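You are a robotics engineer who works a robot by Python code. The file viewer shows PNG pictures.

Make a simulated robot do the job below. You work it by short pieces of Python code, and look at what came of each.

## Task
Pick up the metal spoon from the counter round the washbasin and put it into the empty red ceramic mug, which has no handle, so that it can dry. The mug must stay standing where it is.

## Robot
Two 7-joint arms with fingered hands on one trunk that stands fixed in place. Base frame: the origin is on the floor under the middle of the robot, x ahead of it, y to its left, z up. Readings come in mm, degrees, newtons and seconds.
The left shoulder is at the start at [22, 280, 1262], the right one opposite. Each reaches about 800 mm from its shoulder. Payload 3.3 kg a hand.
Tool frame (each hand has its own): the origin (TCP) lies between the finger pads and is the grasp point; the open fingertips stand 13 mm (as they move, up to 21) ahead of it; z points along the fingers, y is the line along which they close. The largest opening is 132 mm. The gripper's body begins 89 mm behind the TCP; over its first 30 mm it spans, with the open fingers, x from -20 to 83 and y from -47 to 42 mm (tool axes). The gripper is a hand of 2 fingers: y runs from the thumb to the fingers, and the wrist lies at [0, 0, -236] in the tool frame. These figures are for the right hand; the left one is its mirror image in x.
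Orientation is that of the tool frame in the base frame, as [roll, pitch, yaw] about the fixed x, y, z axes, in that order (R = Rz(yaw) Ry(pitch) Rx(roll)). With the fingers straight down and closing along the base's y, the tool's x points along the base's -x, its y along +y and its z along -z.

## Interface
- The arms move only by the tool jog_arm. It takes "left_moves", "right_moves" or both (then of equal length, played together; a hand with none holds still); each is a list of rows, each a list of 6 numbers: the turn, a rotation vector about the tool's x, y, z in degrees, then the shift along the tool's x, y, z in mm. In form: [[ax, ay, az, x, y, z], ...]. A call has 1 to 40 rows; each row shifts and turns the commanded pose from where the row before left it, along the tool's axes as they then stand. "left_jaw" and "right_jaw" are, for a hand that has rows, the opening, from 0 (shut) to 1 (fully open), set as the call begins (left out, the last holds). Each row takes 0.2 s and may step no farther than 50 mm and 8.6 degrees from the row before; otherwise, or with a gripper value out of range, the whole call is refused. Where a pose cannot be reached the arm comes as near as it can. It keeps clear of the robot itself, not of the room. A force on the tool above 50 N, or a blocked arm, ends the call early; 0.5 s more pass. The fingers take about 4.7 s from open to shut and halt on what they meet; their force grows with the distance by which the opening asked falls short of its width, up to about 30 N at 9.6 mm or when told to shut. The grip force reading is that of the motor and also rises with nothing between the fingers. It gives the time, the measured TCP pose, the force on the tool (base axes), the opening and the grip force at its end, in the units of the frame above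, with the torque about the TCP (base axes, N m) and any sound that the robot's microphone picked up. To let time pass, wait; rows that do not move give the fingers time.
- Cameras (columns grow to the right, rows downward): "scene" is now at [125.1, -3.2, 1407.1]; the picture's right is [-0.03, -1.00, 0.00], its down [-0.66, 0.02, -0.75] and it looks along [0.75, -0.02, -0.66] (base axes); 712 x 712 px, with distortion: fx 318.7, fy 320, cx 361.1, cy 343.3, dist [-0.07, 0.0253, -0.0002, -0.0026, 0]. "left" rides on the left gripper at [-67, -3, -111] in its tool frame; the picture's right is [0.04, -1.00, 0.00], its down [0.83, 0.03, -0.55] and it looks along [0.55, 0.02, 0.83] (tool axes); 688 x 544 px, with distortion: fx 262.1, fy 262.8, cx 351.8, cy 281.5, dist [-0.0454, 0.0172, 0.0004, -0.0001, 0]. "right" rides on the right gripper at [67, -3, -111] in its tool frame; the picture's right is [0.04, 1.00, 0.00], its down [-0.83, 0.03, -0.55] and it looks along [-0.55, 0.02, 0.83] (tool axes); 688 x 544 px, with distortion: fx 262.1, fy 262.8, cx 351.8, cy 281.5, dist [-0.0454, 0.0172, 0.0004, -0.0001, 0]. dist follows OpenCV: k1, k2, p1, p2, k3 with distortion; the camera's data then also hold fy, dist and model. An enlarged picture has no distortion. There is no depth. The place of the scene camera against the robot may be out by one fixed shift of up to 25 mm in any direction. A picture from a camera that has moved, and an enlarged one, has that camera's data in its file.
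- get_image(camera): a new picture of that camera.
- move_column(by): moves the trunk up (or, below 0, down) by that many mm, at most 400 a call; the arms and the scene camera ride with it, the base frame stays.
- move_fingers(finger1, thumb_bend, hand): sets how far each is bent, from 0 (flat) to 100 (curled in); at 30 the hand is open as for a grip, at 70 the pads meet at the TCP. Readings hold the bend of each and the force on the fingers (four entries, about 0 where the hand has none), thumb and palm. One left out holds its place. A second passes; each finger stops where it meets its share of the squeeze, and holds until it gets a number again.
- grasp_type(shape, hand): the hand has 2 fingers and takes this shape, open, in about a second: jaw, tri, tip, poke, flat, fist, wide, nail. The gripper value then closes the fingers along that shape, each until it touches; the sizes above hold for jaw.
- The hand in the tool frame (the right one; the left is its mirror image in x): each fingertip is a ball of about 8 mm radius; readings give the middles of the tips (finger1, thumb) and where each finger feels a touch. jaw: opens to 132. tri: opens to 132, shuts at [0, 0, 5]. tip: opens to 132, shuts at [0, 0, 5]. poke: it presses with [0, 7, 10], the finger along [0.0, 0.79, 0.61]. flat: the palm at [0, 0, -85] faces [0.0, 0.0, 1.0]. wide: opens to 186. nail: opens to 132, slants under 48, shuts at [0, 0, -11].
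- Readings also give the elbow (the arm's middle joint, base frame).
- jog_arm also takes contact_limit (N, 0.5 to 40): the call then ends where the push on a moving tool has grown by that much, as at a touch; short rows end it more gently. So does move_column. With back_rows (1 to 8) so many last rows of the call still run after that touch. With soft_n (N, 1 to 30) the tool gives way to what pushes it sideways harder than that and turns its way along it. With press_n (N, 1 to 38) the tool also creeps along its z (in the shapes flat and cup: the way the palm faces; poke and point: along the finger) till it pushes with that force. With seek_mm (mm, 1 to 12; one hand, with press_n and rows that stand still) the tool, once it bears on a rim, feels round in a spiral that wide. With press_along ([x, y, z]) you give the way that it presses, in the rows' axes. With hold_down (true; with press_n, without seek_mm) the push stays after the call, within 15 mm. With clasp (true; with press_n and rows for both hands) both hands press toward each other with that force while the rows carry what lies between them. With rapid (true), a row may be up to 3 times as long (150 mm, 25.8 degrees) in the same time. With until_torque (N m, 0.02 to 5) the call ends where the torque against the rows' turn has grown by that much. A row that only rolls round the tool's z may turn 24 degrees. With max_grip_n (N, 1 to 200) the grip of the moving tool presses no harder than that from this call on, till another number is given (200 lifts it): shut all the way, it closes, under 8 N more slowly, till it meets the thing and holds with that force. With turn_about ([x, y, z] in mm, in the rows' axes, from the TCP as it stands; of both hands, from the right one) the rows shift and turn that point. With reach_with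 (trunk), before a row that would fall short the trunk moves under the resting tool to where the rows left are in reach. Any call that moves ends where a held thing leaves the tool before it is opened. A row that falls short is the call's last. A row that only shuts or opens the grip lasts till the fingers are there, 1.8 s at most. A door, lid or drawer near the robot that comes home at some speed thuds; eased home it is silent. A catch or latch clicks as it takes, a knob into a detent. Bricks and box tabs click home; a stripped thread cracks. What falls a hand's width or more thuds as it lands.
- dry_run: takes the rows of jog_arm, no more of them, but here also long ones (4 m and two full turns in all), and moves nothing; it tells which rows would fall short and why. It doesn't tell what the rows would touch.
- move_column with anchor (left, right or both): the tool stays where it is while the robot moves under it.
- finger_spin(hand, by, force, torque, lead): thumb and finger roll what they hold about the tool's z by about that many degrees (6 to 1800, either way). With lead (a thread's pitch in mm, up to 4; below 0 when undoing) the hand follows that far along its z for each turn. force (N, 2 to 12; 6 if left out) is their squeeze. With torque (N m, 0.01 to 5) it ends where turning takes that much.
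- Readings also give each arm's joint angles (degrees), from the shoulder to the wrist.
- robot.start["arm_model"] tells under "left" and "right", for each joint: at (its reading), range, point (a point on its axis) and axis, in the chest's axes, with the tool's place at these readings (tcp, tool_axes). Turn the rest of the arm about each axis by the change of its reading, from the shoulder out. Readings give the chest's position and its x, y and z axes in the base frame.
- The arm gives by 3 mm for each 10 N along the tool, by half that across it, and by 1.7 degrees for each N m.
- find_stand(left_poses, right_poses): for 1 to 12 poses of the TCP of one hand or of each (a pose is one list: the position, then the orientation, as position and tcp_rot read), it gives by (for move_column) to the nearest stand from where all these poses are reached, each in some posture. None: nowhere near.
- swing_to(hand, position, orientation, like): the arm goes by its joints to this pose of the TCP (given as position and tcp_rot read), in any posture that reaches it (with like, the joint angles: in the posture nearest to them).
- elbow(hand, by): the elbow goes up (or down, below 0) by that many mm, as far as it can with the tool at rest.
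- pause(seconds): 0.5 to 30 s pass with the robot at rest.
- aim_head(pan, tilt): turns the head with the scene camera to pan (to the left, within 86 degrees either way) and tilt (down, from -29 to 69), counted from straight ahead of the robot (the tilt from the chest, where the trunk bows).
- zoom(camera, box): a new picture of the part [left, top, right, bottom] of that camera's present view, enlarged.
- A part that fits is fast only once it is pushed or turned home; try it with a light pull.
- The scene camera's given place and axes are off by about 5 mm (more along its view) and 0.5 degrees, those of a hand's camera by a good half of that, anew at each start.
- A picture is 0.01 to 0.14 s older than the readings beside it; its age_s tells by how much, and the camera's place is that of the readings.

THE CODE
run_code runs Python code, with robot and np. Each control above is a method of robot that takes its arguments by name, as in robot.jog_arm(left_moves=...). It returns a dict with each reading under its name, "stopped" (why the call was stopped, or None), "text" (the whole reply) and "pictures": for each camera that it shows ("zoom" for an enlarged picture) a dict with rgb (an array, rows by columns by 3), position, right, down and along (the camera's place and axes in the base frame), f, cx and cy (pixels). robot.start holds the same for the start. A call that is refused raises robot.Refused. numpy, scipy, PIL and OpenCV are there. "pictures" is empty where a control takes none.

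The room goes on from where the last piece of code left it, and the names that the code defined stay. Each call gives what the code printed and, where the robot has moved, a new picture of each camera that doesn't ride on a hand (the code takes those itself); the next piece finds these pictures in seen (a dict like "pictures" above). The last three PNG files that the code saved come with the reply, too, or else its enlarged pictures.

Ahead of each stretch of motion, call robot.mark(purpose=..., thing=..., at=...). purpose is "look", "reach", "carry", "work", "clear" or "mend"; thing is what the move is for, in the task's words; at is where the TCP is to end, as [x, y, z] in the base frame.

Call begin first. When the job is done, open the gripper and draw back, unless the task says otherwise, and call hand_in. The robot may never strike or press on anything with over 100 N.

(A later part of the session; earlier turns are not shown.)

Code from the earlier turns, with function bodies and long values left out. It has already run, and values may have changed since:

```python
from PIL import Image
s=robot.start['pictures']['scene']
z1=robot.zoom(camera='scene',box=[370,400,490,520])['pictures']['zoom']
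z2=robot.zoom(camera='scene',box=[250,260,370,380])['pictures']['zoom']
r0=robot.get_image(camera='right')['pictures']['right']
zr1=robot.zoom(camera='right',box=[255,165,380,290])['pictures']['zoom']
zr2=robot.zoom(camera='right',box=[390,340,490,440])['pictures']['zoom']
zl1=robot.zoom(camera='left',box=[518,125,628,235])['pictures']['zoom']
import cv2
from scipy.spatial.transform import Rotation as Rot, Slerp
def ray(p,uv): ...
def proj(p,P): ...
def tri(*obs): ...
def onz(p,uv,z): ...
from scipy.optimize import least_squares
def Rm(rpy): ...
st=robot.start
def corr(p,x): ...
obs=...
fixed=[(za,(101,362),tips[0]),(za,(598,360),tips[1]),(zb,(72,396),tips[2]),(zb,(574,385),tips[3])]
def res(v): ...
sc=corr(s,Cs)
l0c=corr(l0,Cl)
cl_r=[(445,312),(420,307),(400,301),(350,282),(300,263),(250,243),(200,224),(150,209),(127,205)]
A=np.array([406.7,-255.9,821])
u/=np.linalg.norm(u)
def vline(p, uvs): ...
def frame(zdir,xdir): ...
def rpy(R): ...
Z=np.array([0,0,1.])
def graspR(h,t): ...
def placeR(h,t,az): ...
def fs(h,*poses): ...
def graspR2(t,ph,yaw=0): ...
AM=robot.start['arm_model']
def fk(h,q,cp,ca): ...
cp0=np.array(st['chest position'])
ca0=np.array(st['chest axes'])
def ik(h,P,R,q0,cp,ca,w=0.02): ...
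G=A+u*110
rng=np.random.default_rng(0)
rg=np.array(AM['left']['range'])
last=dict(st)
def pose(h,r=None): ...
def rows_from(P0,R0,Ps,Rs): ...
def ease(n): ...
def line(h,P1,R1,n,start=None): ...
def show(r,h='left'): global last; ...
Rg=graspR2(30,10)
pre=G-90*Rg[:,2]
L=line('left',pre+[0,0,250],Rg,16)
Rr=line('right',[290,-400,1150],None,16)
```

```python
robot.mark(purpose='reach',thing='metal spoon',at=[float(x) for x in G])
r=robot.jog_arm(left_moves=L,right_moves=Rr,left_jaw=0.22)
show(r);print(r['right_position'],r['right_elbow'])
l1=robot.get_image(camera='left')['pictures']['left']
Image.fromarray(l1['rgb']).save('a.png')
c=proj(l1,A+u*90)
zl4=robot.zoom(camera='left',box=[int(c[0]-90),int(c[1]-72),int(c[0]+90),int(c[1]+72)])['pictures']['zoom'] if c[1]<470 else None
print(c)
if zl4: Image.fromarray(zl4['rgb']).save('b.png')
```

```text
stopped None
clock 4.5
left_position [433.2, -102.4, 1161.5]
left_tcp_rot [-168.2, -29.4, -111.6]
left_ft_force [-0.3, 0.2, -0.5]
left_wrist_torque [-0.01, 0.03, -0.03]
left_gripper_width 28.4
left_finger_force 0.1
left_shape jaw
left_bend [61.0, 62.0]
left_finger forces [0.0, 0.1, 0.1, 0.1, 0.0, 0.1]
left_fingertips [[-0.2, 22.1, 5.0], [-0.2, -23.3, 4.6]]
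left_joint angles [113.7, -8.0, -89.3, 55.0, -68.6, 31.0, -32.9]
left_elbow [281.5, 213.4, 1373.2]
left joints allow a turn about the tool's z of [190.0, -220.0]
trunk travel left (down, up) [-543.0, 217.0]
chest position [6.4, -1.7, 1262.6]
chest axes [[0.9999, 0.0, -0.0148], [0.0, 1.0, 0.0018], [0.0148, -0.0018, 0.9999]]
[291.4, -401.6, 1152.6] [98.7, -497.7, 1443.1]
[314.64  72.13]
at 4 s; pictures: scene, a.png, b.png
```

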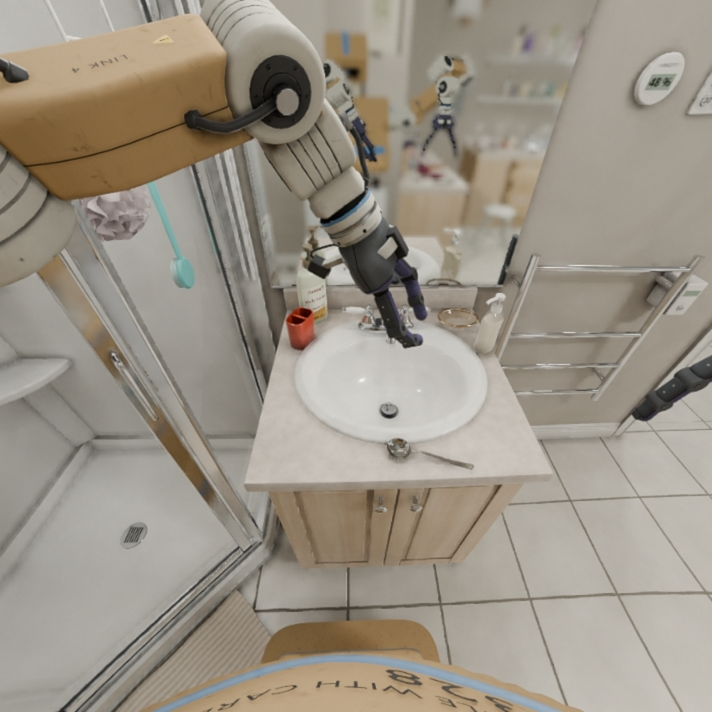

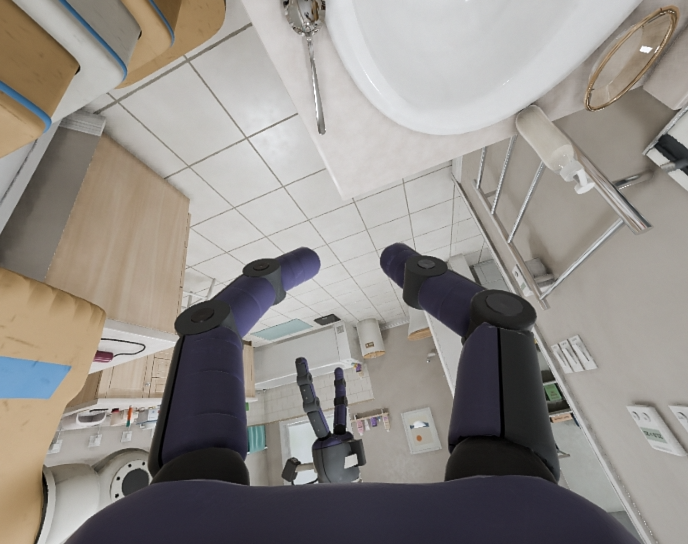

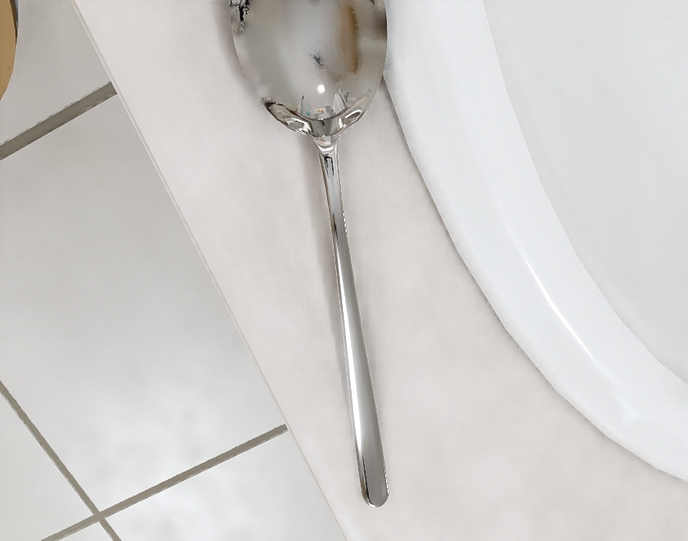

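```python
r1=robot.get_image(camera='right')['pictures']['right']
Image.fromarray(r1['rgb']).save('a.png')
s1=robot.get_image(camera='scene')['pictures']['scene']
def zoomat(cam,p,P,w):
    c=proj(p,P);H,W=p['rgb'].shape[:2];hh=w*H/W
    l=int(np.clip(c[0]-w/2,0,W-w));t=int(np.clip(c[1]-hh/2,0,H-hh))
    return robot.zoom(camera=cam,box=[l,t,l+int(w),t+int(hh)])['pictures']['zoom']
zr5=zoomat('right',r1,A+u*90,120);zr6=zoomat('right',r1,[804,127,880],80)
Image.fromarray(zr5['rgb']).save('b.png');Image.fromarray(zr6['rgb']).save('c.png')
```

```text
at 4 s; pictures: a.png, b.png, c.png
```

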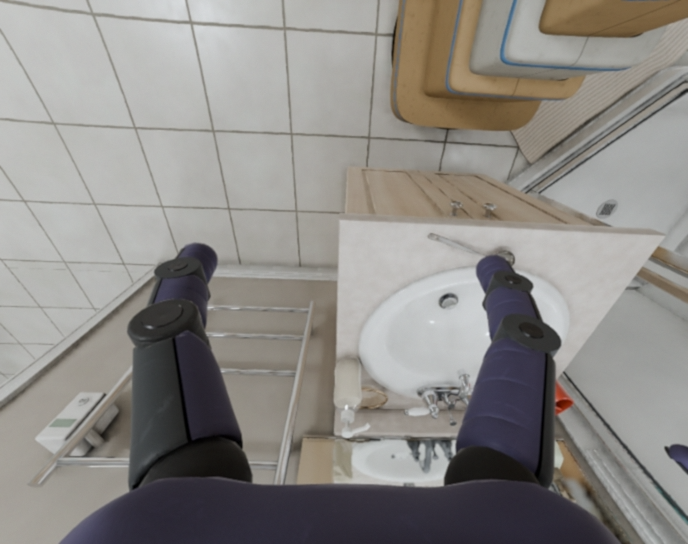

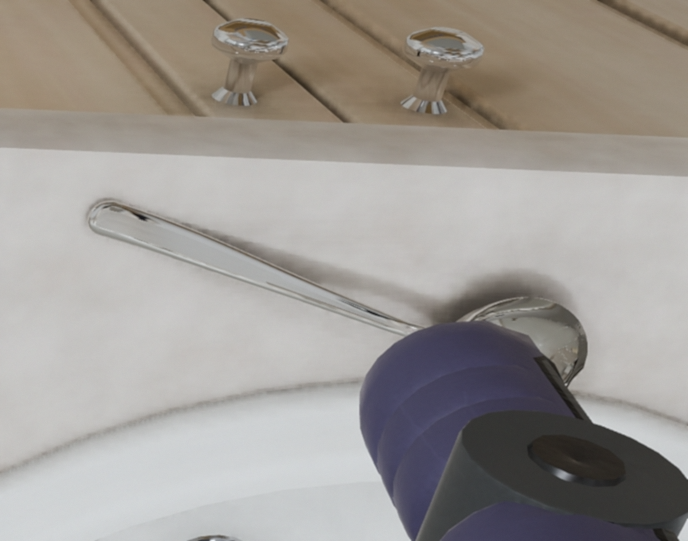

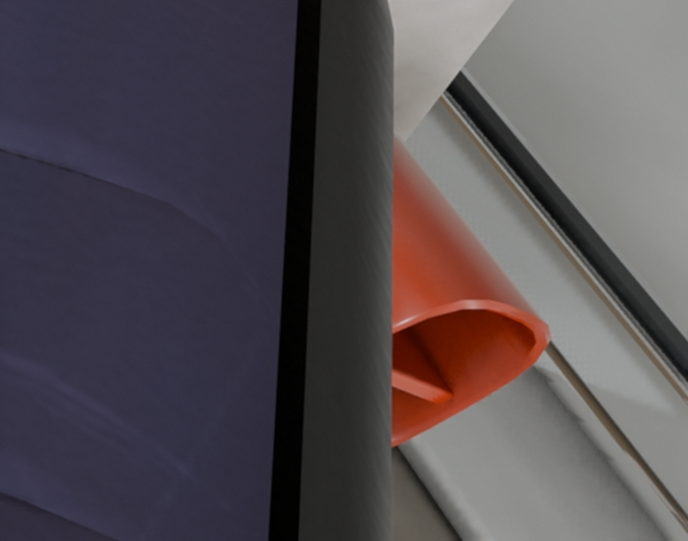

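```python
r=robot.move_column(by=-260)
show(r);print(r['right_position'],r['right_elbow'])
l2=robot.get_image(camera='left')['pictures']['left']
r2=robot.get_image(camera='right')['pictures']['right']
s2=robot.get_image(camera='scene')['pictures']['scene']
Image.fromarray(np.hstack([l2['rgb'],r2['rgb']])).save('a.png')
zl7=zoomat('left',l2,A+u*110,280);zs7=zoomat('scene',s2,A+u*90+[22,10,0],170)
Image.fromarray(zl7['rgb']).save('b.png');Image.fromarray(zs7['rgb']).save('c.png')
```

```text
stopped None
clock 8.2
left_position [430.9, -103.6, 901.9]
left_tcp_rot [-168.2, -29.3, -111.5]
left_ft_force [0.8, -0.9, -0.3]
left_wrist_torque [-0.04, 0.01, -0.02]
left_gripper_width 28.4
left_finger_force 0.1
left_shape jaw
left_bend [61.0, 62.0]
left_finger forces [0.0, 0.1, 0.0, 0.1, 0.0, 0.0]
left_fingertips [[-0.2, 22.1, 5.0], [-0.2, -23.3, 4.6]]
left_joint angles [118.3, -5.3, -82.9, 64.0, -71.3, 24.6, -28.1]
left_elbow [310.1, 227.3, 1108.1]
trunk travel left (down, up) [-283.0, 477.0]
chest position [28.4, -2.2, 1002.1]
chest axes [[0.9925, 0.0002, -0.1223], [0.0, 1.0, 0.0018], [0.1223, -0.0018, 0.9925]]
[295.6, -399.9, 876.8] [123.0, -501.1, 1177.4]
at 8 s; pictures: scene, a.png, b.png, c.png
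```

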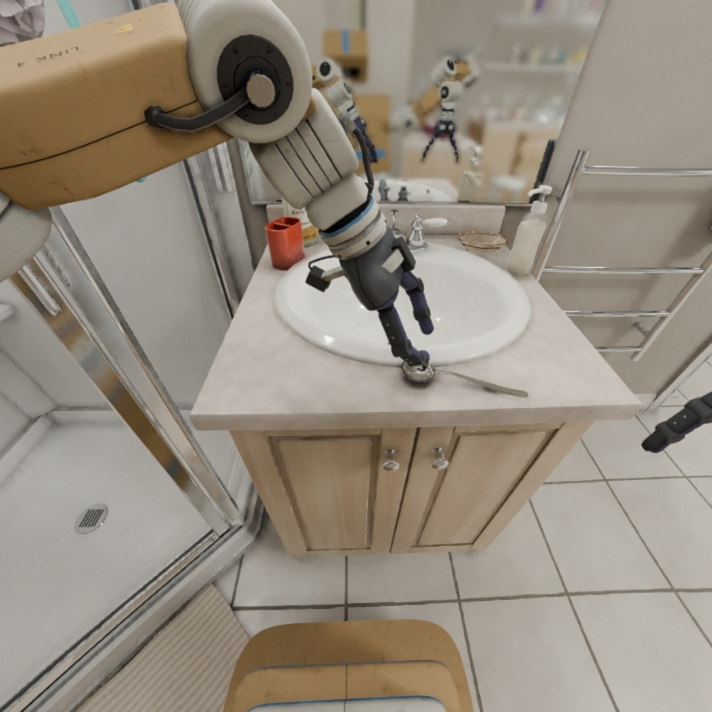

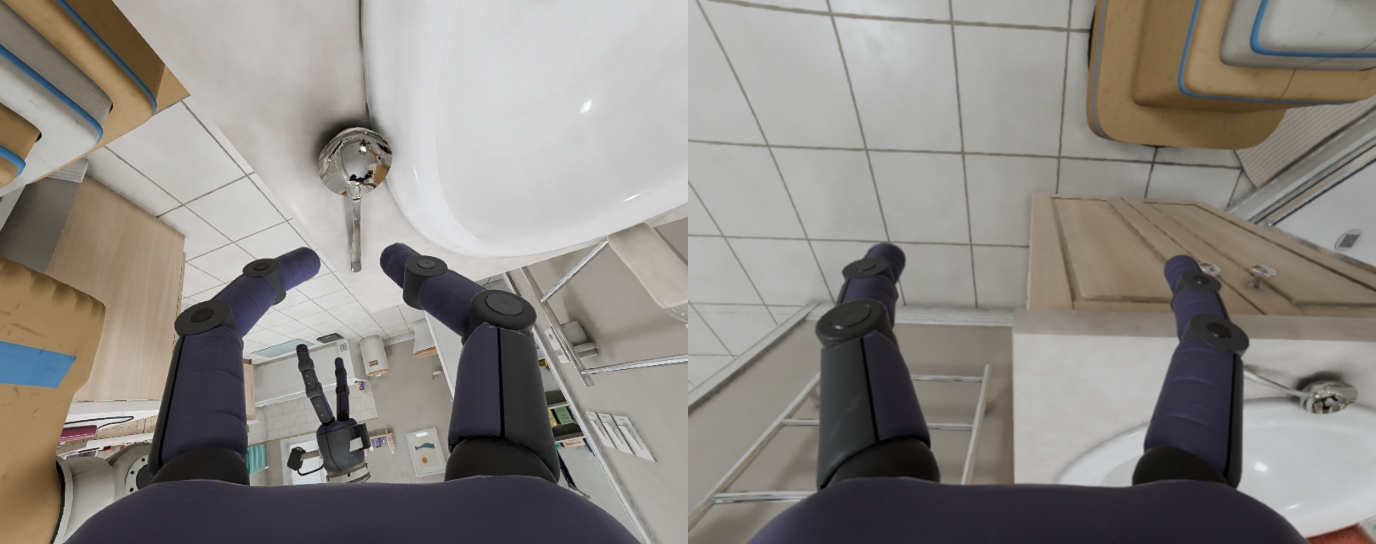

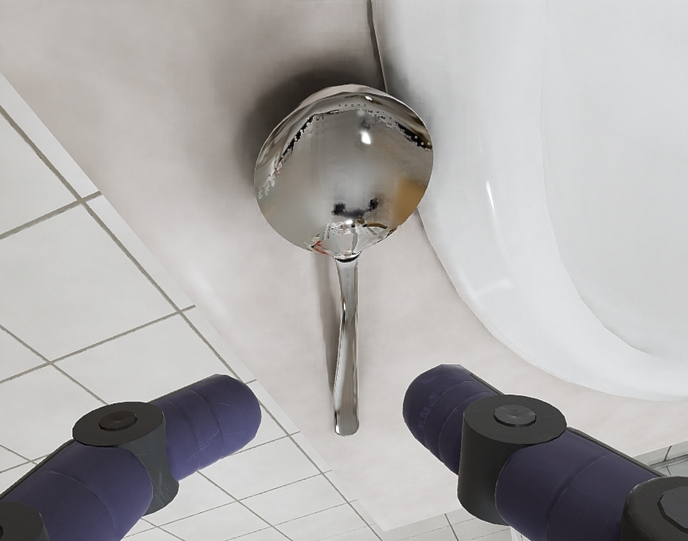

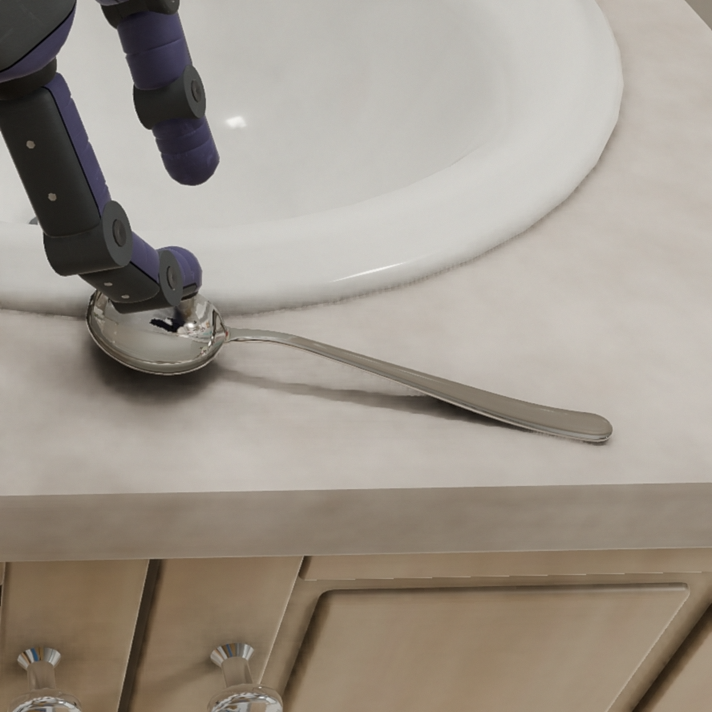

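```python
st2=dict(last)
zs8=robot.zoom(camera='scene',box=[230,185,350,305])['pictures']['zoom']
zr8=robot.zoom(camera='right',box=[550,335,680,438])['pictures']['zoom']
zl8=robot.zoom(camera='left',box=[285,175,425,286])['pictures']['zoom']
for p,n in ((zs8,'a'),(zr8,'b'),(zl8,'c')):
    Image.fromarray(p['rgb']).save(n+'.png')
```

```text
at 8 s; pictures: a.png, b.png, c.png
```

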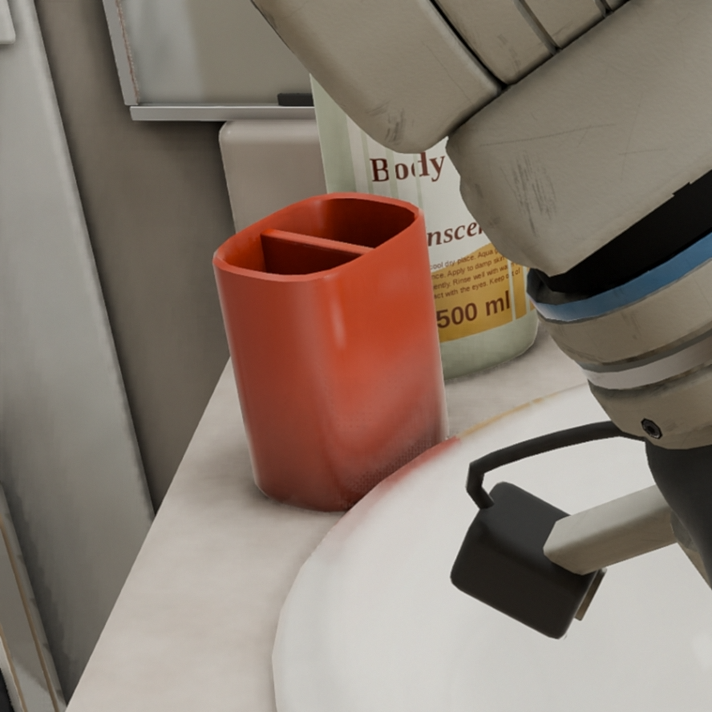

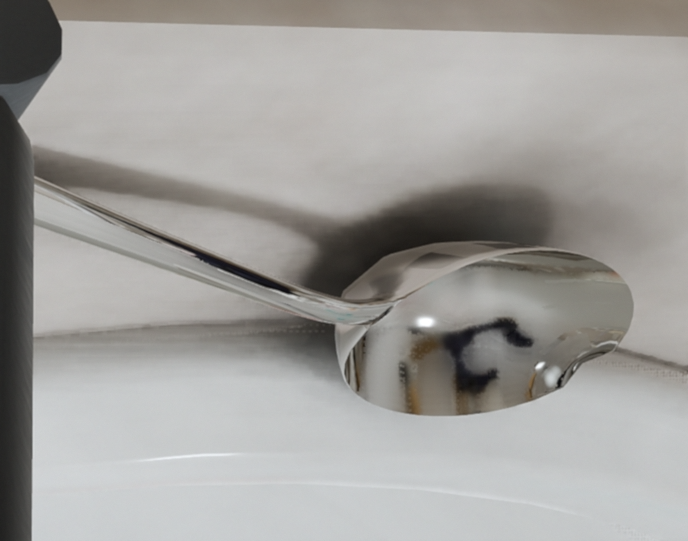

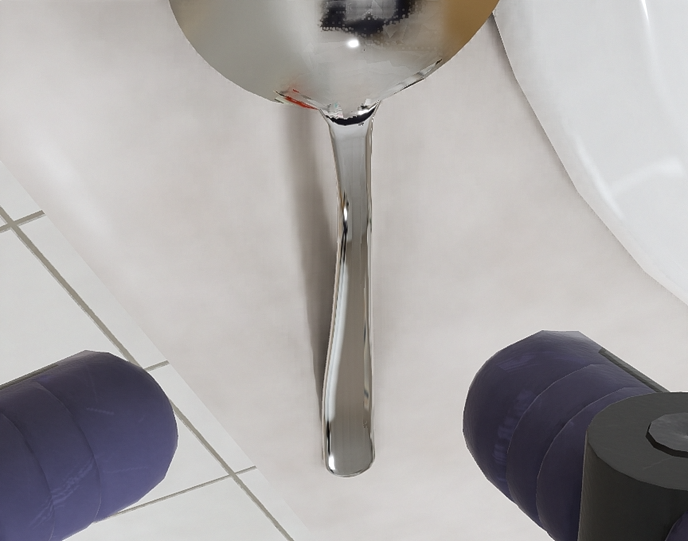

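```python
def corr2(p,x):
    q=dict(p);M=np.stack([p['right'],p['down'],p['along']],1)
    q['position']=np.array(p['position'])+M@x[:3]
    M2=M@Rot.from_rotvec(np.radians(x[3:6])).as_matrix()
    q['right'],q['down'],q['along']=M2.T
    return q
def tipsof(r,h): return [np.array(r[h+'_position'])+Rm(r[h+'_tcp_rot'])@np.array(t) for t in r[h+'_fingertips']]
obs['tip']=[('s',z1,(612,396)),('r',zr1,(127,205)),('l',zl1,(566,322)),('l',zl4,(377,506)),('r',zr5,(88,213)),('s',zs7,(612,430)),('l',zl8,(348,477))]
obs['neck']=[('s',z1,(241,292)),('r',zr1,(447,312)),('l',zl1,(284,251)),('l',zl4,(326,139)),('s',zs7,(224,335)),('l',zl8,(349,112)),('r',zr8,(378,316))]
obs['bowl']=[('s',z1,(172,277)),('r',zr1,(505,328)),('l',zl1,(217,229))]
obs['div1']=[('s',z2,(254,324)),('r',zr2,(435,346)),('r',zr6,(450,397)),('s',zs8,(264,232))]
obs['div2']=[('s',z2,(347,349)),('r',zr2,(349,319))]
obs['corner']=obs['corner'][:3]+[('r',r1,(664,235)),('s',s2,(192,414))]
obs['cornerR']=[('r',r1,(339,219)),('l',l1,(343,200)),('r',r0,(171,195)),('s',s2,(641,403)),('r',r2,(325,333)),('s',s,(553,474))]
obs['shdrain']=obs['shdrain'][:3]+[('s',s2,(92,518)),('r',r1,(607,208))]
t2=tipsof(st2,'left')
print(proj(zl7,t2),proj(zs7,t2),proj(r2,tipsof(st2,'right')))
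fixed2=[('s',)+f+(0.005,) for f in fixed]+[('l',zl7,(227,409),t2[0],0.008),('l',zl7,(437,401),t2[1],0.008),('s',zs7,(191,157),t2[1],0.005)]
def bundle():
    global CC,PT
    names=list(obs)
    X0=np.array([tri(*[(p,uv) for _,p,uv in obs[n]])[0] for n in names])
    def res(v,verbose=False):
        C={'s':v[0:6],'r':v[6:12],'l':v[12:18]};X=v[18:].reshape(-1,3)
        r=[C['s'][:3]/15,C['s'][3:]/0.4,C['r'][:3]/2,C['r'][3:]/0.25,C['l'][:3]/2,C['l'][3:]/0.25]
        for n,P in zip(names,X):
            for c,p,uv in obs[n]:
                d=np.linalg.norm(P-p['position'])
                r.append((proj(corr2(p,C[c]),P)-uv)/p['f']/np.sqrt(0.0015**2+(1.0/p['f'])**2+(0.6/d)**2))
                if verbose and np.abs(r[-1]).max()>1.8: print('  res',n,c,r[-1])
        for c,p,uv,P,sg in fixed2:
            r.append((proj(corr2(p,C[c]),P)-uv)/p['f']/sg)
            if verbose and np.abs(r[-1]).max()>1.5: print('  fix',c,uv,r[-1])
        return np.concatenate(r)
    sol=least_squares(res,np.r_[np.zeros(18),X0.ravel()],loss='soft_l1',f_scale=2)
    res(sol.x,True)
    print(sol.cost,sol.x[:18].reshape(3,6))
    PT=dict(zip(names,sol.x[18:].reshape(-1,3)))
    for n in PT: print(n,PT[n])
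    CC=dict(zip('srl',sol.x[:18].reshape(3,6)))
bundle()
A=PT['tip'].copy();u=PT['neck']-A;u[2]=0;u/=np.linalg.norm(u);n=np.array([u[1],-u[0],0]);print(u)
for c,p,cl in (('s',zs7,[(224,335),(250,335),(275,337),(300,343),(350,360),(400,376),(450,393),(500,408),(550,421),(612,430)]),('r',zr8,[(378,316),(340,311),(300,304),(250,288),(200,269),(100,229),(40,203)]),('r',zr1,cl_r)):
    out=[]
    for uv in cl:
        o,d=ray(corr2(p,CC[c]),uv);P=o+d*((A-o)@n)/(d@n);out.append([(P-A)@u,P[2]])
    print(np.array(out).T)
```

```text
[[236.43 427.08]
 [447.76 420.67]] [[237.69 293.78]
 [250.76 172.06]] [[489.74 269.27]
 [204.69 260.41]]
20.62406340715919 [[ 10.54   8.38 -24.2    0.39   0.35  -0.45]
 [  0.49  -1.47   0.25   0.29   0.24   0.  ]
 [  1.88   3.62   2.65   0.16  -0.15  -0.04]]
tip [ 405.22 -256.6   822.68]
neck [ 439.69 -131.25  835.98]
bowl [ 446.66 -107.91  834.23]
corner [386.88 195.44 817.06]
corner2 [384.96 198.07 784.35]
drain [ 650.58 -115.5   701.03]
div1 [816.39 149.35 905.78]
div2 [785.28 102.21 913.  ]
tap [848.05   7.   897.14]
shdrain [555.35 872.19  23.69]
cornerR [ 385.68 -416.1   817.82]
[0.27 0.96 0.  ]
[[130.41 121.92 113.69 105.18  87.74  70.46  53.11  36.07  19.41   0.06]
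 [835.03 837.18 838.28 837.49 833.6  830.18 826.3  823.38 821.42 822.38]]
[[130.55 120.31 110.29 100.07  90.73  72.54  62.05]
 [835.72 836.87 837.59 836.53 834.66 830.37 827.21]]
[[129.27 119.08 110.91  90.3   69.71  48.96  28.36   8.77   0.61]
 [836.61 838.92 838.85 834.9  830.95 826.03 822.08 822.04 824.8 ]]
at 8 s; pictures: none, as the robot has not moved
```

```python
cp=np.array(last['chest position']);ca=np.array(last['chest axes']);qn=np.array(last['left_joint angles'])
print(fk('left',qn,cp,ca)[0],last['left_position'],fk('left',qn,cp,ca)[2][1])
N=A+u*110;N[2]=837
def dr(P,R):
    P0,R0=pose('left')
    return robot.dry_run(left_moves=rows_from(P0,R0,[np.array(P,float)],[R]))['text'].split('\nleft fingertips')[0]
for t,ph in ((30,10),(30,5),(25,10),(25,5),(20,10),(20,15)):
    R=graspR2(t,ph);P=N-5*R[:,2]
    q,e=ik('left',P,R,qn,cp,ca)
    print(t,ph,q.round(),round(e,1),dr(P,R))
for t in (10,20,30):
    for P in ([760,138,935],[775,138,935],[790,138,935],[760,138,1035]):
        R=placeR('left',t,-11)
        q,e=ik('left',np.array(P,float),R,qn,cp,ca)
        print(t,P,q.round(),round(e,1),dr(P,R))
```

```text
[ 426.28 -103.45  905.75] [430.9, -103.6, 901.9] [  43.3   278.   1001.68]
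30 10 [112. -14. -89.  54. -64.  22. -30.] 0.0 every row is in reach
30 5 [115. -20. -98.  43. -63.  36. -31.] 0.0 left hand would fall short: row 1 (row 1: the arm would meet the robot's body; short by 21.0 mm and 2.0 degrees; the last pose is in reach with the trunk moved by -150.0 mm; with reach_with the robot looks for a place from which the rows are in reach)
25 10 [116. -20. -93.  48. -66.  26. -30.] 0.0 left hand would fall short: row 1 (row 1: the arm would meet the robot's body; short by 23.0 mm and 1.0 degrees; the last pose is in reach with the trunk moved by -150.0 mm; with reach_with the robot looks for a place from which the rows are in reach)
25 5 [ 122.  -23. -113.   46.  -50.   47.  -17.] 0.1 left hand would fall short: row 1 (row 1: the arm would meet the robot's body; short by 37.0 mm and 3.0 degrees; no clear posture reaches the last pose from here; it does with the tool turned by [-4.0, -13.0, 6.0] degrees about the base axes; with reach_with the robot looks for a place from which the rows are in reach)
20 10 [ 128.  -23. -117.   56.  -43.   41.   -8.] 0.6 left hand would fall short: row 1 (row 1: the arm would meet the robot's body; short by 38.0 mm and 5.0 degrees; no clear posture reaches the last pose from here; it does with the tool turned by [-5.0, -13.0, 5.0] degrees about the base axes; with reach_with the robot looks for a place from which the rows are in reach)
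20 15 [117. -20. -92.  54. -68.  18. -26.] 0.0 left hand would fall short: row 1 (row 1: the arm would meet the robot's body; short by 25.0 mm and 4.0 degrees; no clear posture reaches the last pose from here; it does with the tool turned by [-5.0, -13.0, 5.0] degrees about the base axes; with reach_with the robot looks for a place from which the rows are in reach)
10 [760, 138, 935] [ 121.    6. -147.   67.   -5.  -29. -119.] 0.0 every row is in reach
10 [775, 138, 935] [ 119.    4. -147.   60.   -5.  -25. -120.] 0.0 every row is in reach
10 [790, 138, 935] [ 116.    3. -147.   52.   -4.  -21. -120.] 0.0 every row is in reach
10 [760, 138, 1035] [ 132.    5. -146.   64.  -11.  -17. -115.] 0.0 every row is in reach
20 [760, 138, 935] [ 124.    4. -146.   62.  -13.  -13. -116.] 0.0 every row is in reach
20 [775, 138, 935] [ 121.    2. -147.   54.  -12.   -9. -116.] 0.0 every row is in reach
20 [790, 138, 935] [ 118.   -0. -147.   45.  -12.   -4. -117.] 0.0 every row is in reach
20 [760, 138, 1035] [ 131.    4. -140.   54.  -21.   -0. -119.] 0.0 every row is in reach
30 [760, 138, 935] [ 123.    1. -142.   50.  -22.    5. -119.] 0.0 every row is in reach
30 [775, 138, 935] [ 120.   -2. -145.   40.  -20.   10. -119.] 0.0 every row is in reach
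30 [790, 138, 935] [ 112.   -7. -147.   21.  -20.   20. -121.] 0.1 left hand would fall short: row 1 (row 1: the arm would meet the robot's body; short by 278.0 mm and 72.0 degrees; another posture of the arm reaches the last pose; with reach_with the robot looks for a place from which the rows are in reach)
30 [760, 138, 1035] [ 129.   -4. -147.   34.  -24.   23. -118.] 0.0 every row is in reach
at 8 s; pictures: scene
```

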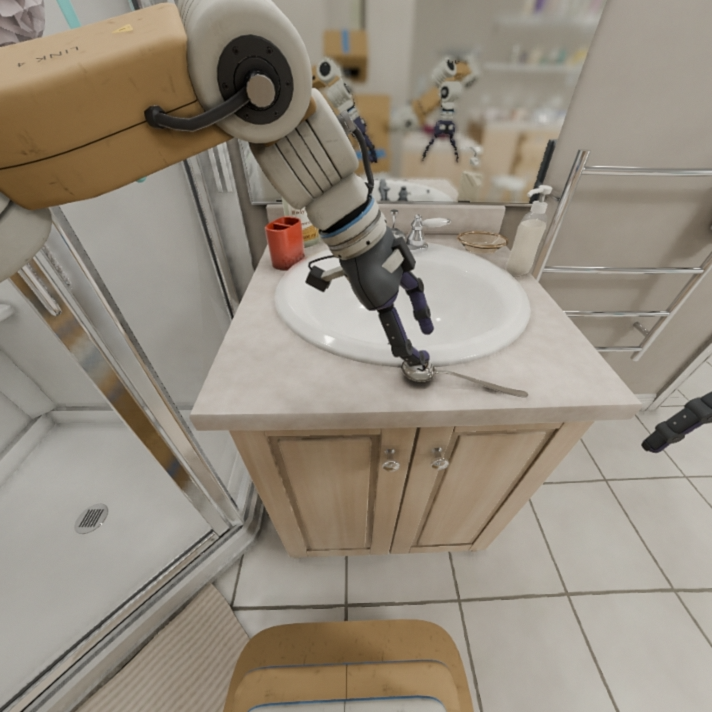

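```python
Rg=graspR2(30,10);G=N-5*Rg[:,2]+0.5*Rg[:,1]
print(G)
robot.mark(purpose='reach',thing='metal spoon',at=[float(x) for x in G])
r=robot.jog_arm(left_moves=line('left',G,Rg,8),left_jaw=0.16)
show(r)
st3=dict(r)
l3=robot.get_image(camera='left')['pictures']['left']
zl9=robot.zoom(camera='left',box=[255,180,455,338])['pictures']['zoom']
zr9=robot.zoom(camera='right',box=[550,335,680,438])['pictures']['zoom']
zs9=robot.zoom(camera='scene',box=[390,310,510,430])['pictures']['zoom']
for p,nm in ((zl9,'a'),(zr9,'b'),(zs9,'c')):
    Image.fromarray(p['rgb']).save(nm+'.png')
print(tipsof(r,'left'),np.mean(tipsof(r,'left'),0),N)
```

```text
[ 433.85 -147.8   841.18]
stopped None
clock 10.8
left_position [434.6, -147.3, 840.4]
left_tcp_rot [-168.5, -29.7, -111.1]
left_ft_force [-0.3, -0.3, 0.1]
left_wrist_torque [0.02, 0.03, 0.0]
left_gripper_width 20.4
left_finger_force 0.0
left_shape jaw
left_bend [64.0, 63.0]
left_finger forces [0.1, 0.0, 0.0, 0.0, 0.0, 0.1]
left_fingertips [[0.2, 18.1, 4.9], [-0.8, -19.8, 3.8]]
left_joint angles [111.7, -13.4, -87.9, 56.3, -64.8, 20.9, -29.3]
left_elbow [312.7, 185.1, 1070.6]
left joints allow a turn about the tool's z of [130.0, -50.0]
trunk travel left (down, up) [-283.0, 477.0]
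chest position [28.5, -2.6, 1002.1]
chest axes [[0.9925, 0.0003, -0.1225], [0.0, 1.0, 0.0022], [0.1225, -0.0021, 0.9925]]
[array([ 417.4 , -145.32,  833.19]), array([ 453.7 , -153.81,  840.2 ])] [ 435.55 -149.56  836.7 ] [ 434.38 -150.54  837.  ]
at 11 s; pictures: scene, a.png, b.png, c.png
```

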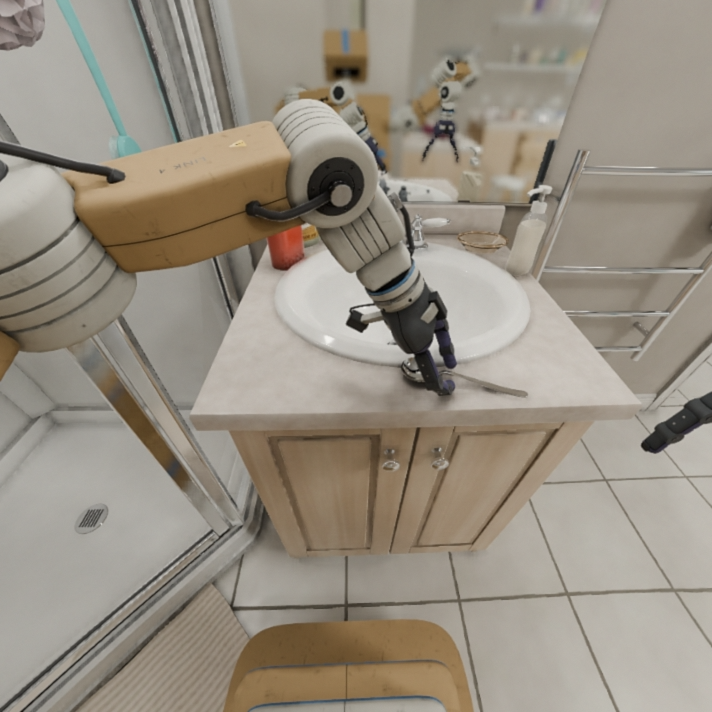

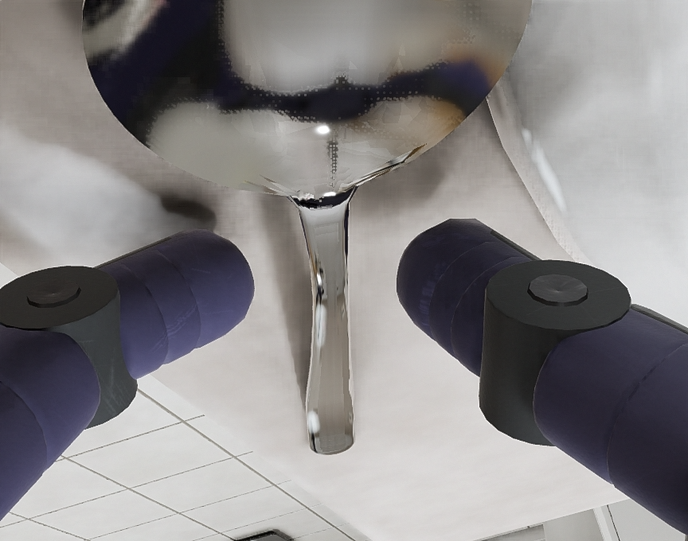

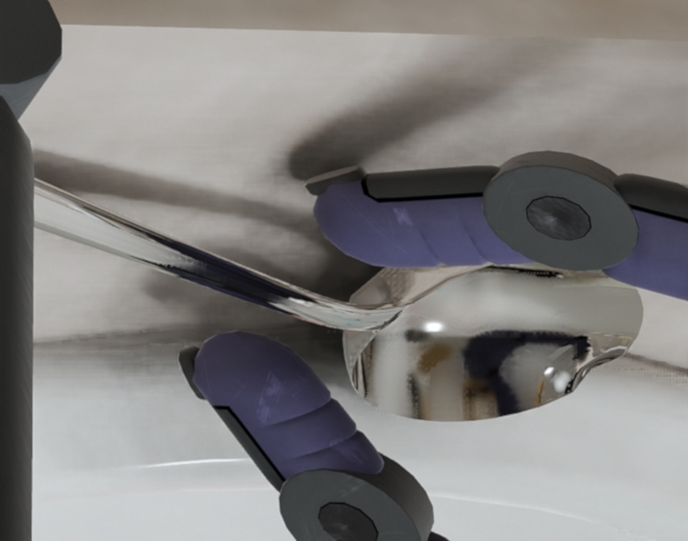

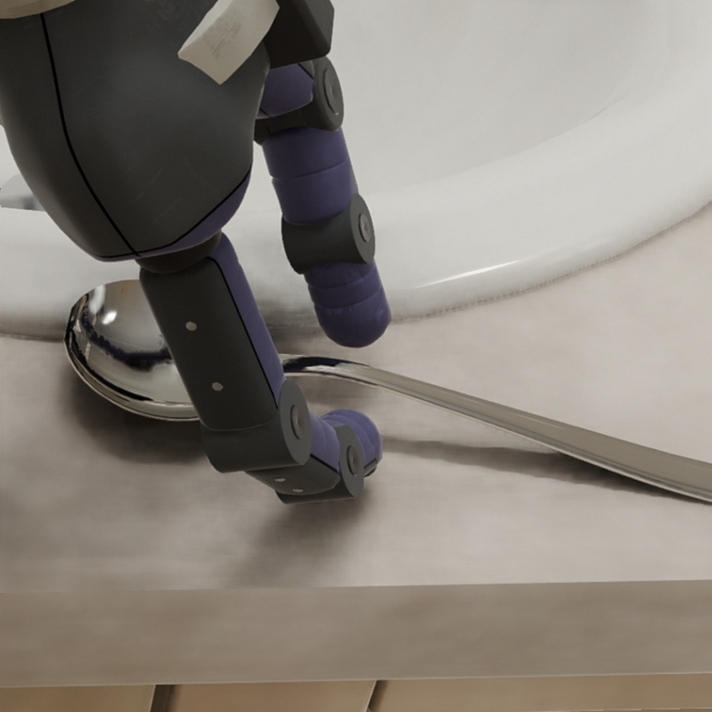

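```python
r=robot.jog_arm(left_moves=[[0]*6],left_jaw=0,max_grip_n=15)
show(r);print(r['text'])
st4=dict(r)
def three():
    global zl9,zr9,zs9
    zl9=robot.zoom(camera='left',box=[255,180,455,338])['pictures']['zoom']
    zr9=robot.zoom(camera='right',box=[550,335,680,438])['pictures']['zoom']
    zs9=robot.zoom(camera='scene',box=[390,310,510,430])['pictures']['zoom']
    for p,nm in ((zl9,'a'),(zr9,'b'),(zs9,'c')):
        Image.fromarray(p['rgb']).save(nm+'.png')
three()
```

```text
stopped None
clock 12.3
left_position [434.5, -147.3, 840.1]
left_tcp_rot [-168.5, -29.7, -111.1]
left_ft_force [-0.1, 0.7, 0.1]
left_mean force [0.17, 0.25, -0.12]
left_wrist_torque [-0.01, 0.0, -0.03]
left_gripper_width 0.3
left_finger_force 14.8
left_shape jaw
left_bend [73.0, 71.0]
left_finger forces [0.0, 0.0, 0.0, 0.1, 0.1, 0.0]
left_fingertips [[0.0, 1.9, 2.9], [0.2, -6.0, 2.6]]
left_joint angles [111.6, -13.4, -87.9, 56.4, -64.8, 20.9, -29.3]
left_elbow [312.7, 185.1, 1070.6]
left joints allow a turn about the tool's z of [130.0, -60.0]
trunk travel left (down, up) [-283.0, 477.0]
chest position [28.6, -2.6, 1002.1]
chest axes [[0.9925, 0.0003, -0.1225], [0.0, 1.0, 0.0022], [0.1225, -0.0021, 0.9925]]
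clock: 12.3
left_position: [434.5, -147.3, 840.1]
left_tcp_rot: [-168.5, -29.7, -111.1]
left_ft_force: [-0.1, 0.7, 0.1]
left_mean force: [0.17, 0.25, -0.12]
left_wrist_torque: [-0.01, 0.0, -0.03]
left_gripper_width: 0.3
left_finger_force: 14.8
left_shape: jaw
left_bend: [73.0, 71.0]
left_finger forces: [0.0, 0.0, 0.0, 0.1, 0.1, 0.0]
left_fingertips: [[0.0, 1.9, 2.9], [0.2, -6.0, 2.6]]
left_joint angles: [111.6, -13.4, -87.9, 56.4, -64.8, 20.9, -29.3]
left_elbow: [312.7, 185.1, 1070.6]
right_position: [295.0, -398.4, 876.3]
right_tcp_rot: [179.9, -3.2, 180.0]
right_ft_force: [-0.7, 0.4, 0.4]
right_mean force: [0.05, 0.09, 0.07]
right_wrist_torque: [-0.02, 0.01, -0.01]
right_gripper_width: 132.0
right_finger_force: 0.0
right_shape: jaw
right_bend: [30.0, 30.0]
right_finger forces: [0.0, 0.0, 0.0, 0.1, 0.0, 0.0]
right_fingertips: [[0.6, 73.9, 5.4], [-0.5, -74.4, 5.2]]
right_joint angles: [170.4, 52.6, -143.2, 122.4, -83.6, 40.3, 51.6]
right_elbow: [118.4, -502.0, 1176.4]
left joints allow a turn about the tool's z of: [130.0, -60.0]
trunk travel left (down, up): [-283.0, 477.0]
chest position: [28.6, -2.6, 1002.1]
chest axes: [[0.9925, 0.0003, -0.1225], [0.0, 1.0, 0.0022], [0.1225, -0.0021, 0.9925]]
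head pan, tilt: [-1.7, 41.0]
at 12 s; pictures: scene, a.png, b.png, c.png
```

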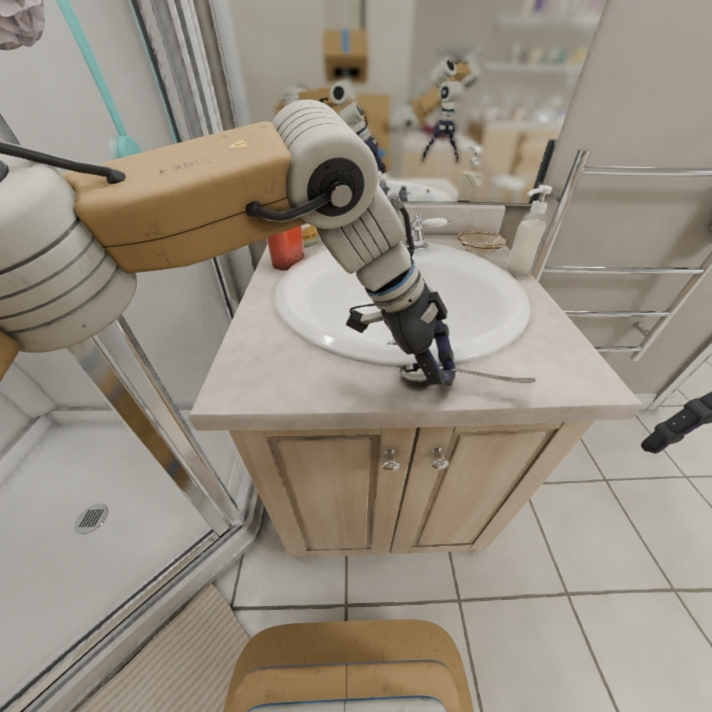

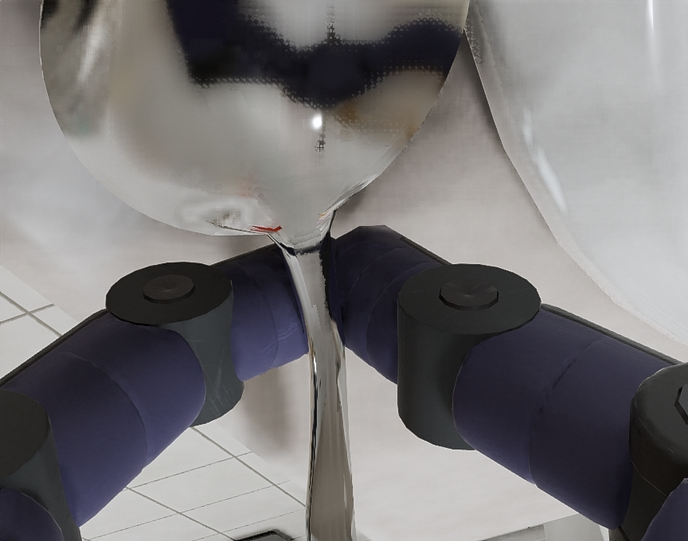

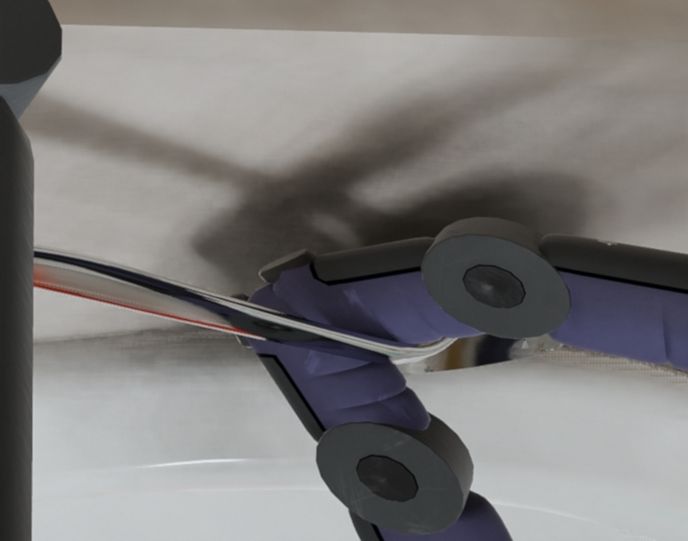

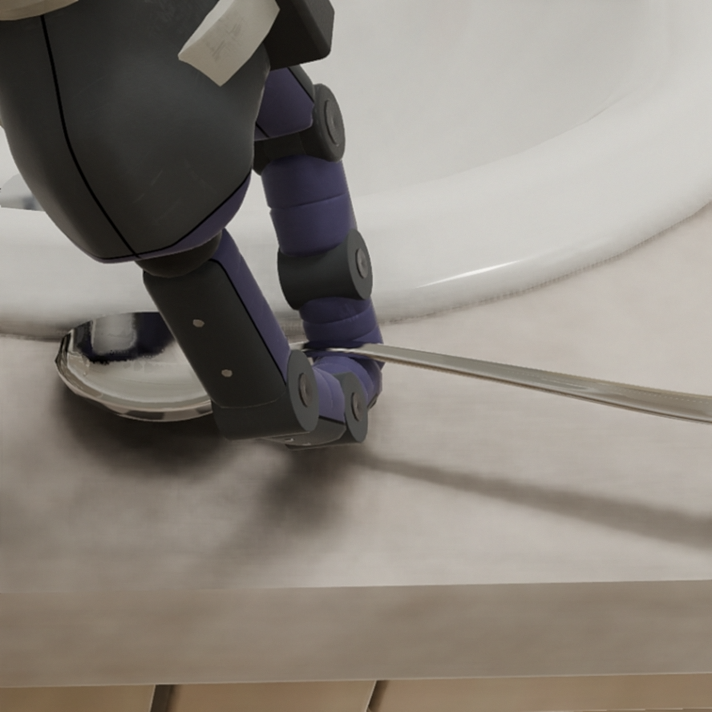

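```python
print(zl4['f'],np.linalg.norm(zl4['position']-N))
# rectified top view of the spoon as it lay
def rect(p,zfun,s0=-10,s1=190,w=30,k=6):
    ss=np.arange(s0,s1,1/k);ww=np.arange(-w,w,1/k)
    S,W=np.meshgrid(ss,ww)
    P=A[None,None]+S[...,None]*u+W[...,None]*n;P[...,2]=zfun(S)
    uv=proj(p,P.reshape(-1,3)).reshape(S.shape+(2,)).astype(np.float32)
    im=cv2.remap(p['rgb'],uv[...,0],uv[...,1],cv2.INTER_CUBIC)
    for sv in range(0,181,10): cv2.line(im,((sv-s0)*k,0),((sv-s0)*k,14 if sv%50 else 30),(255,0,0),1)
    return im
zf=lambda S:np.interp(S,[0,20,36,70,100,113,130,180],[823,821.5,823.4,830.2,836.5,838,835.7,833])
Image.fromarray(np.vstack([rect(corr2(zl4,CC['l']),zf),rect(corr2(zr1,CC['r']),zf)])).save('a.png')
q1=robot.zoom(camera='scene',box=[430,320,550,440])['pictures']['zoom']
q2=robot.zoom(camera='left',box=[290,225,405,316])['pictures']['zoom']
Image.fromarray(q1['rgb']).save('b.png');Image.fromarray(q2['rgb']).save('c.png')
```

```text
940.3 419.40256851717305
at 12 s; pictures: a.png, b.png, c.png
```

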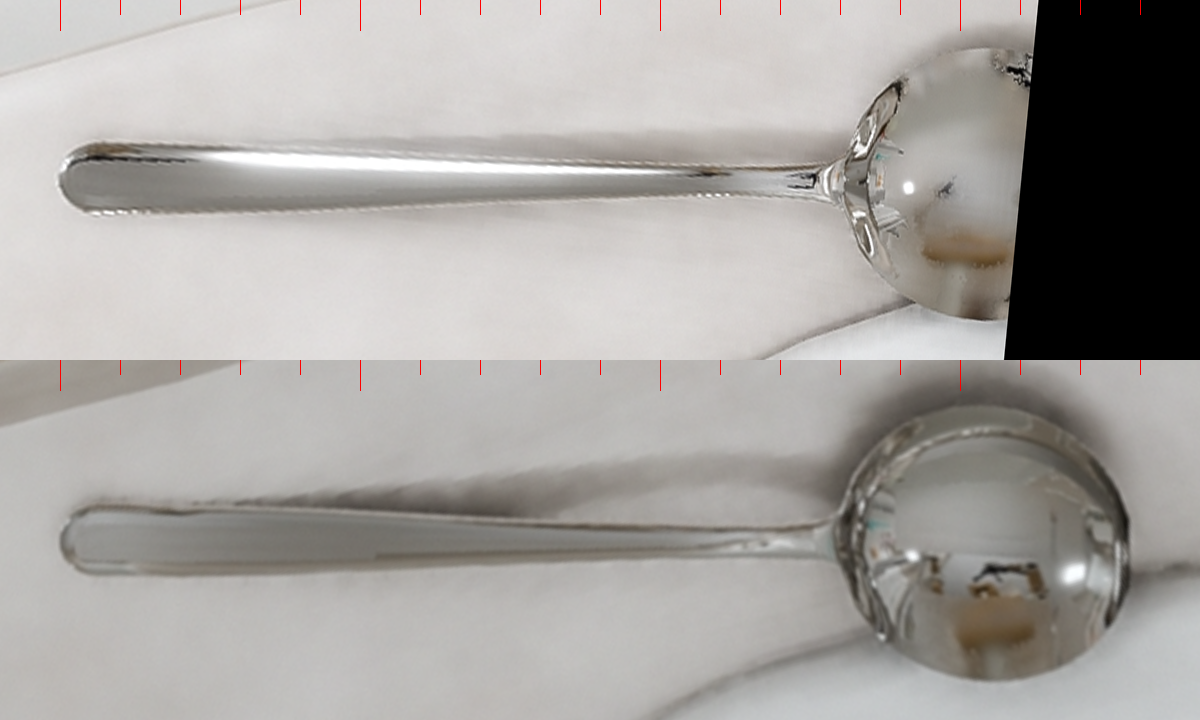

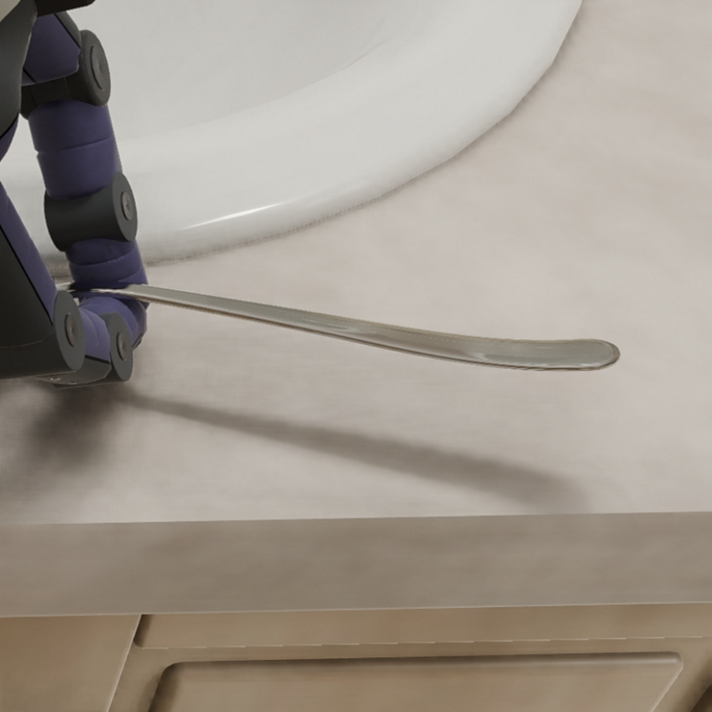

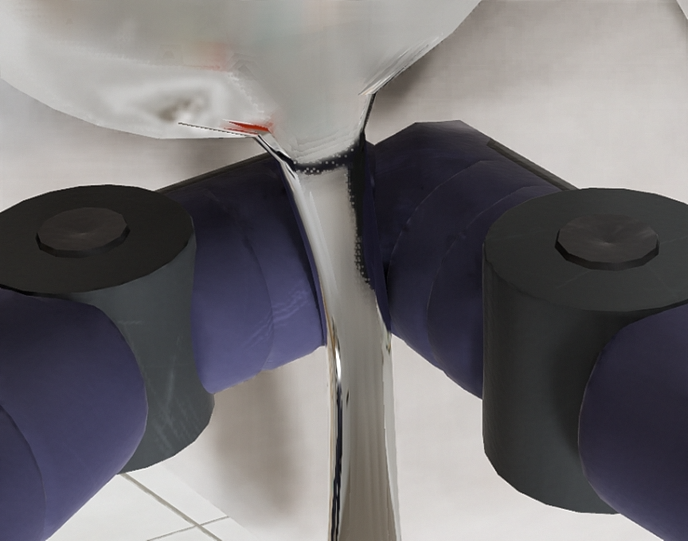

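```python
for t,ph in ((32,7),(34,5),(35,3),(36,2),(37,0),(39,0)):
    R=graspR2(t,ph);P=N+3*u-5*R[:,2]
    print(t,ph,dr(P,R))
robot.mark(purpose='mend',thing='metal spoon',at=[float(x) for x in G])
r=robot.jog_arm(left_moves=[[0]*6],left_jaw=0.125,max_grip_n=5)
show(r);st5=dict(r)
three()
print(tipsof(r,'left'),np.mean(tipsof(r,'left'),0),N)
```

```text
32 7 every row is in reach
34 5 every row is in reach
35 3 every row is in reach
36 2 every row is in reach
37 0 every row is in reach
39 0 every row is in reach
stopped None
clock 13.2
left_position [434.5, -147.3, 840.3]
left_tcp_rot [-168.5, -29.7, -111.1]
left_ft_force [0.2, -0.1, -0.7]
left_mean force [0.07, 0.14, -0.16]
left_wrist_torque [0.0, 0.01, 0.02]
left_gripper_width 17.0
left_finger_force 0.0
left_shape jaw
left_bend [65.0, 65.0]
left_finger forces [0.0, 0.0, 0.0, 0.1, 0.0, 0.1]
left_fingertips [[0.3, 16.2, 5.5], [0.0, -15.6, 3.9]]
left_joint angles [111.7, -13.4, -87.9, 56.3, -64.8, 20.9, -29.3]
left_elbow [312.7, 185.1, 1070.6]
left joints allow a turn about the tool's z of [130.0, -50.0]
trunk travel left (down, up) [-283.0, 477.0]
chest position [28.5, -2.6, 1002.1]
chest axes [[0.9925, 0.0003, -0.1225], [0.0, 1.0, 0.0021], [0.1225, -0.0021, 0.9925]]
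[array([ 419.08, -146.21,  832.96]), array([ 449.36, -153.41,  839.68])] [ 434.22 -149.81  836.32] [ 434.38 -150.54  837.  ]
at 13 s; pictures: scene, a.png, b.png, c.png
```

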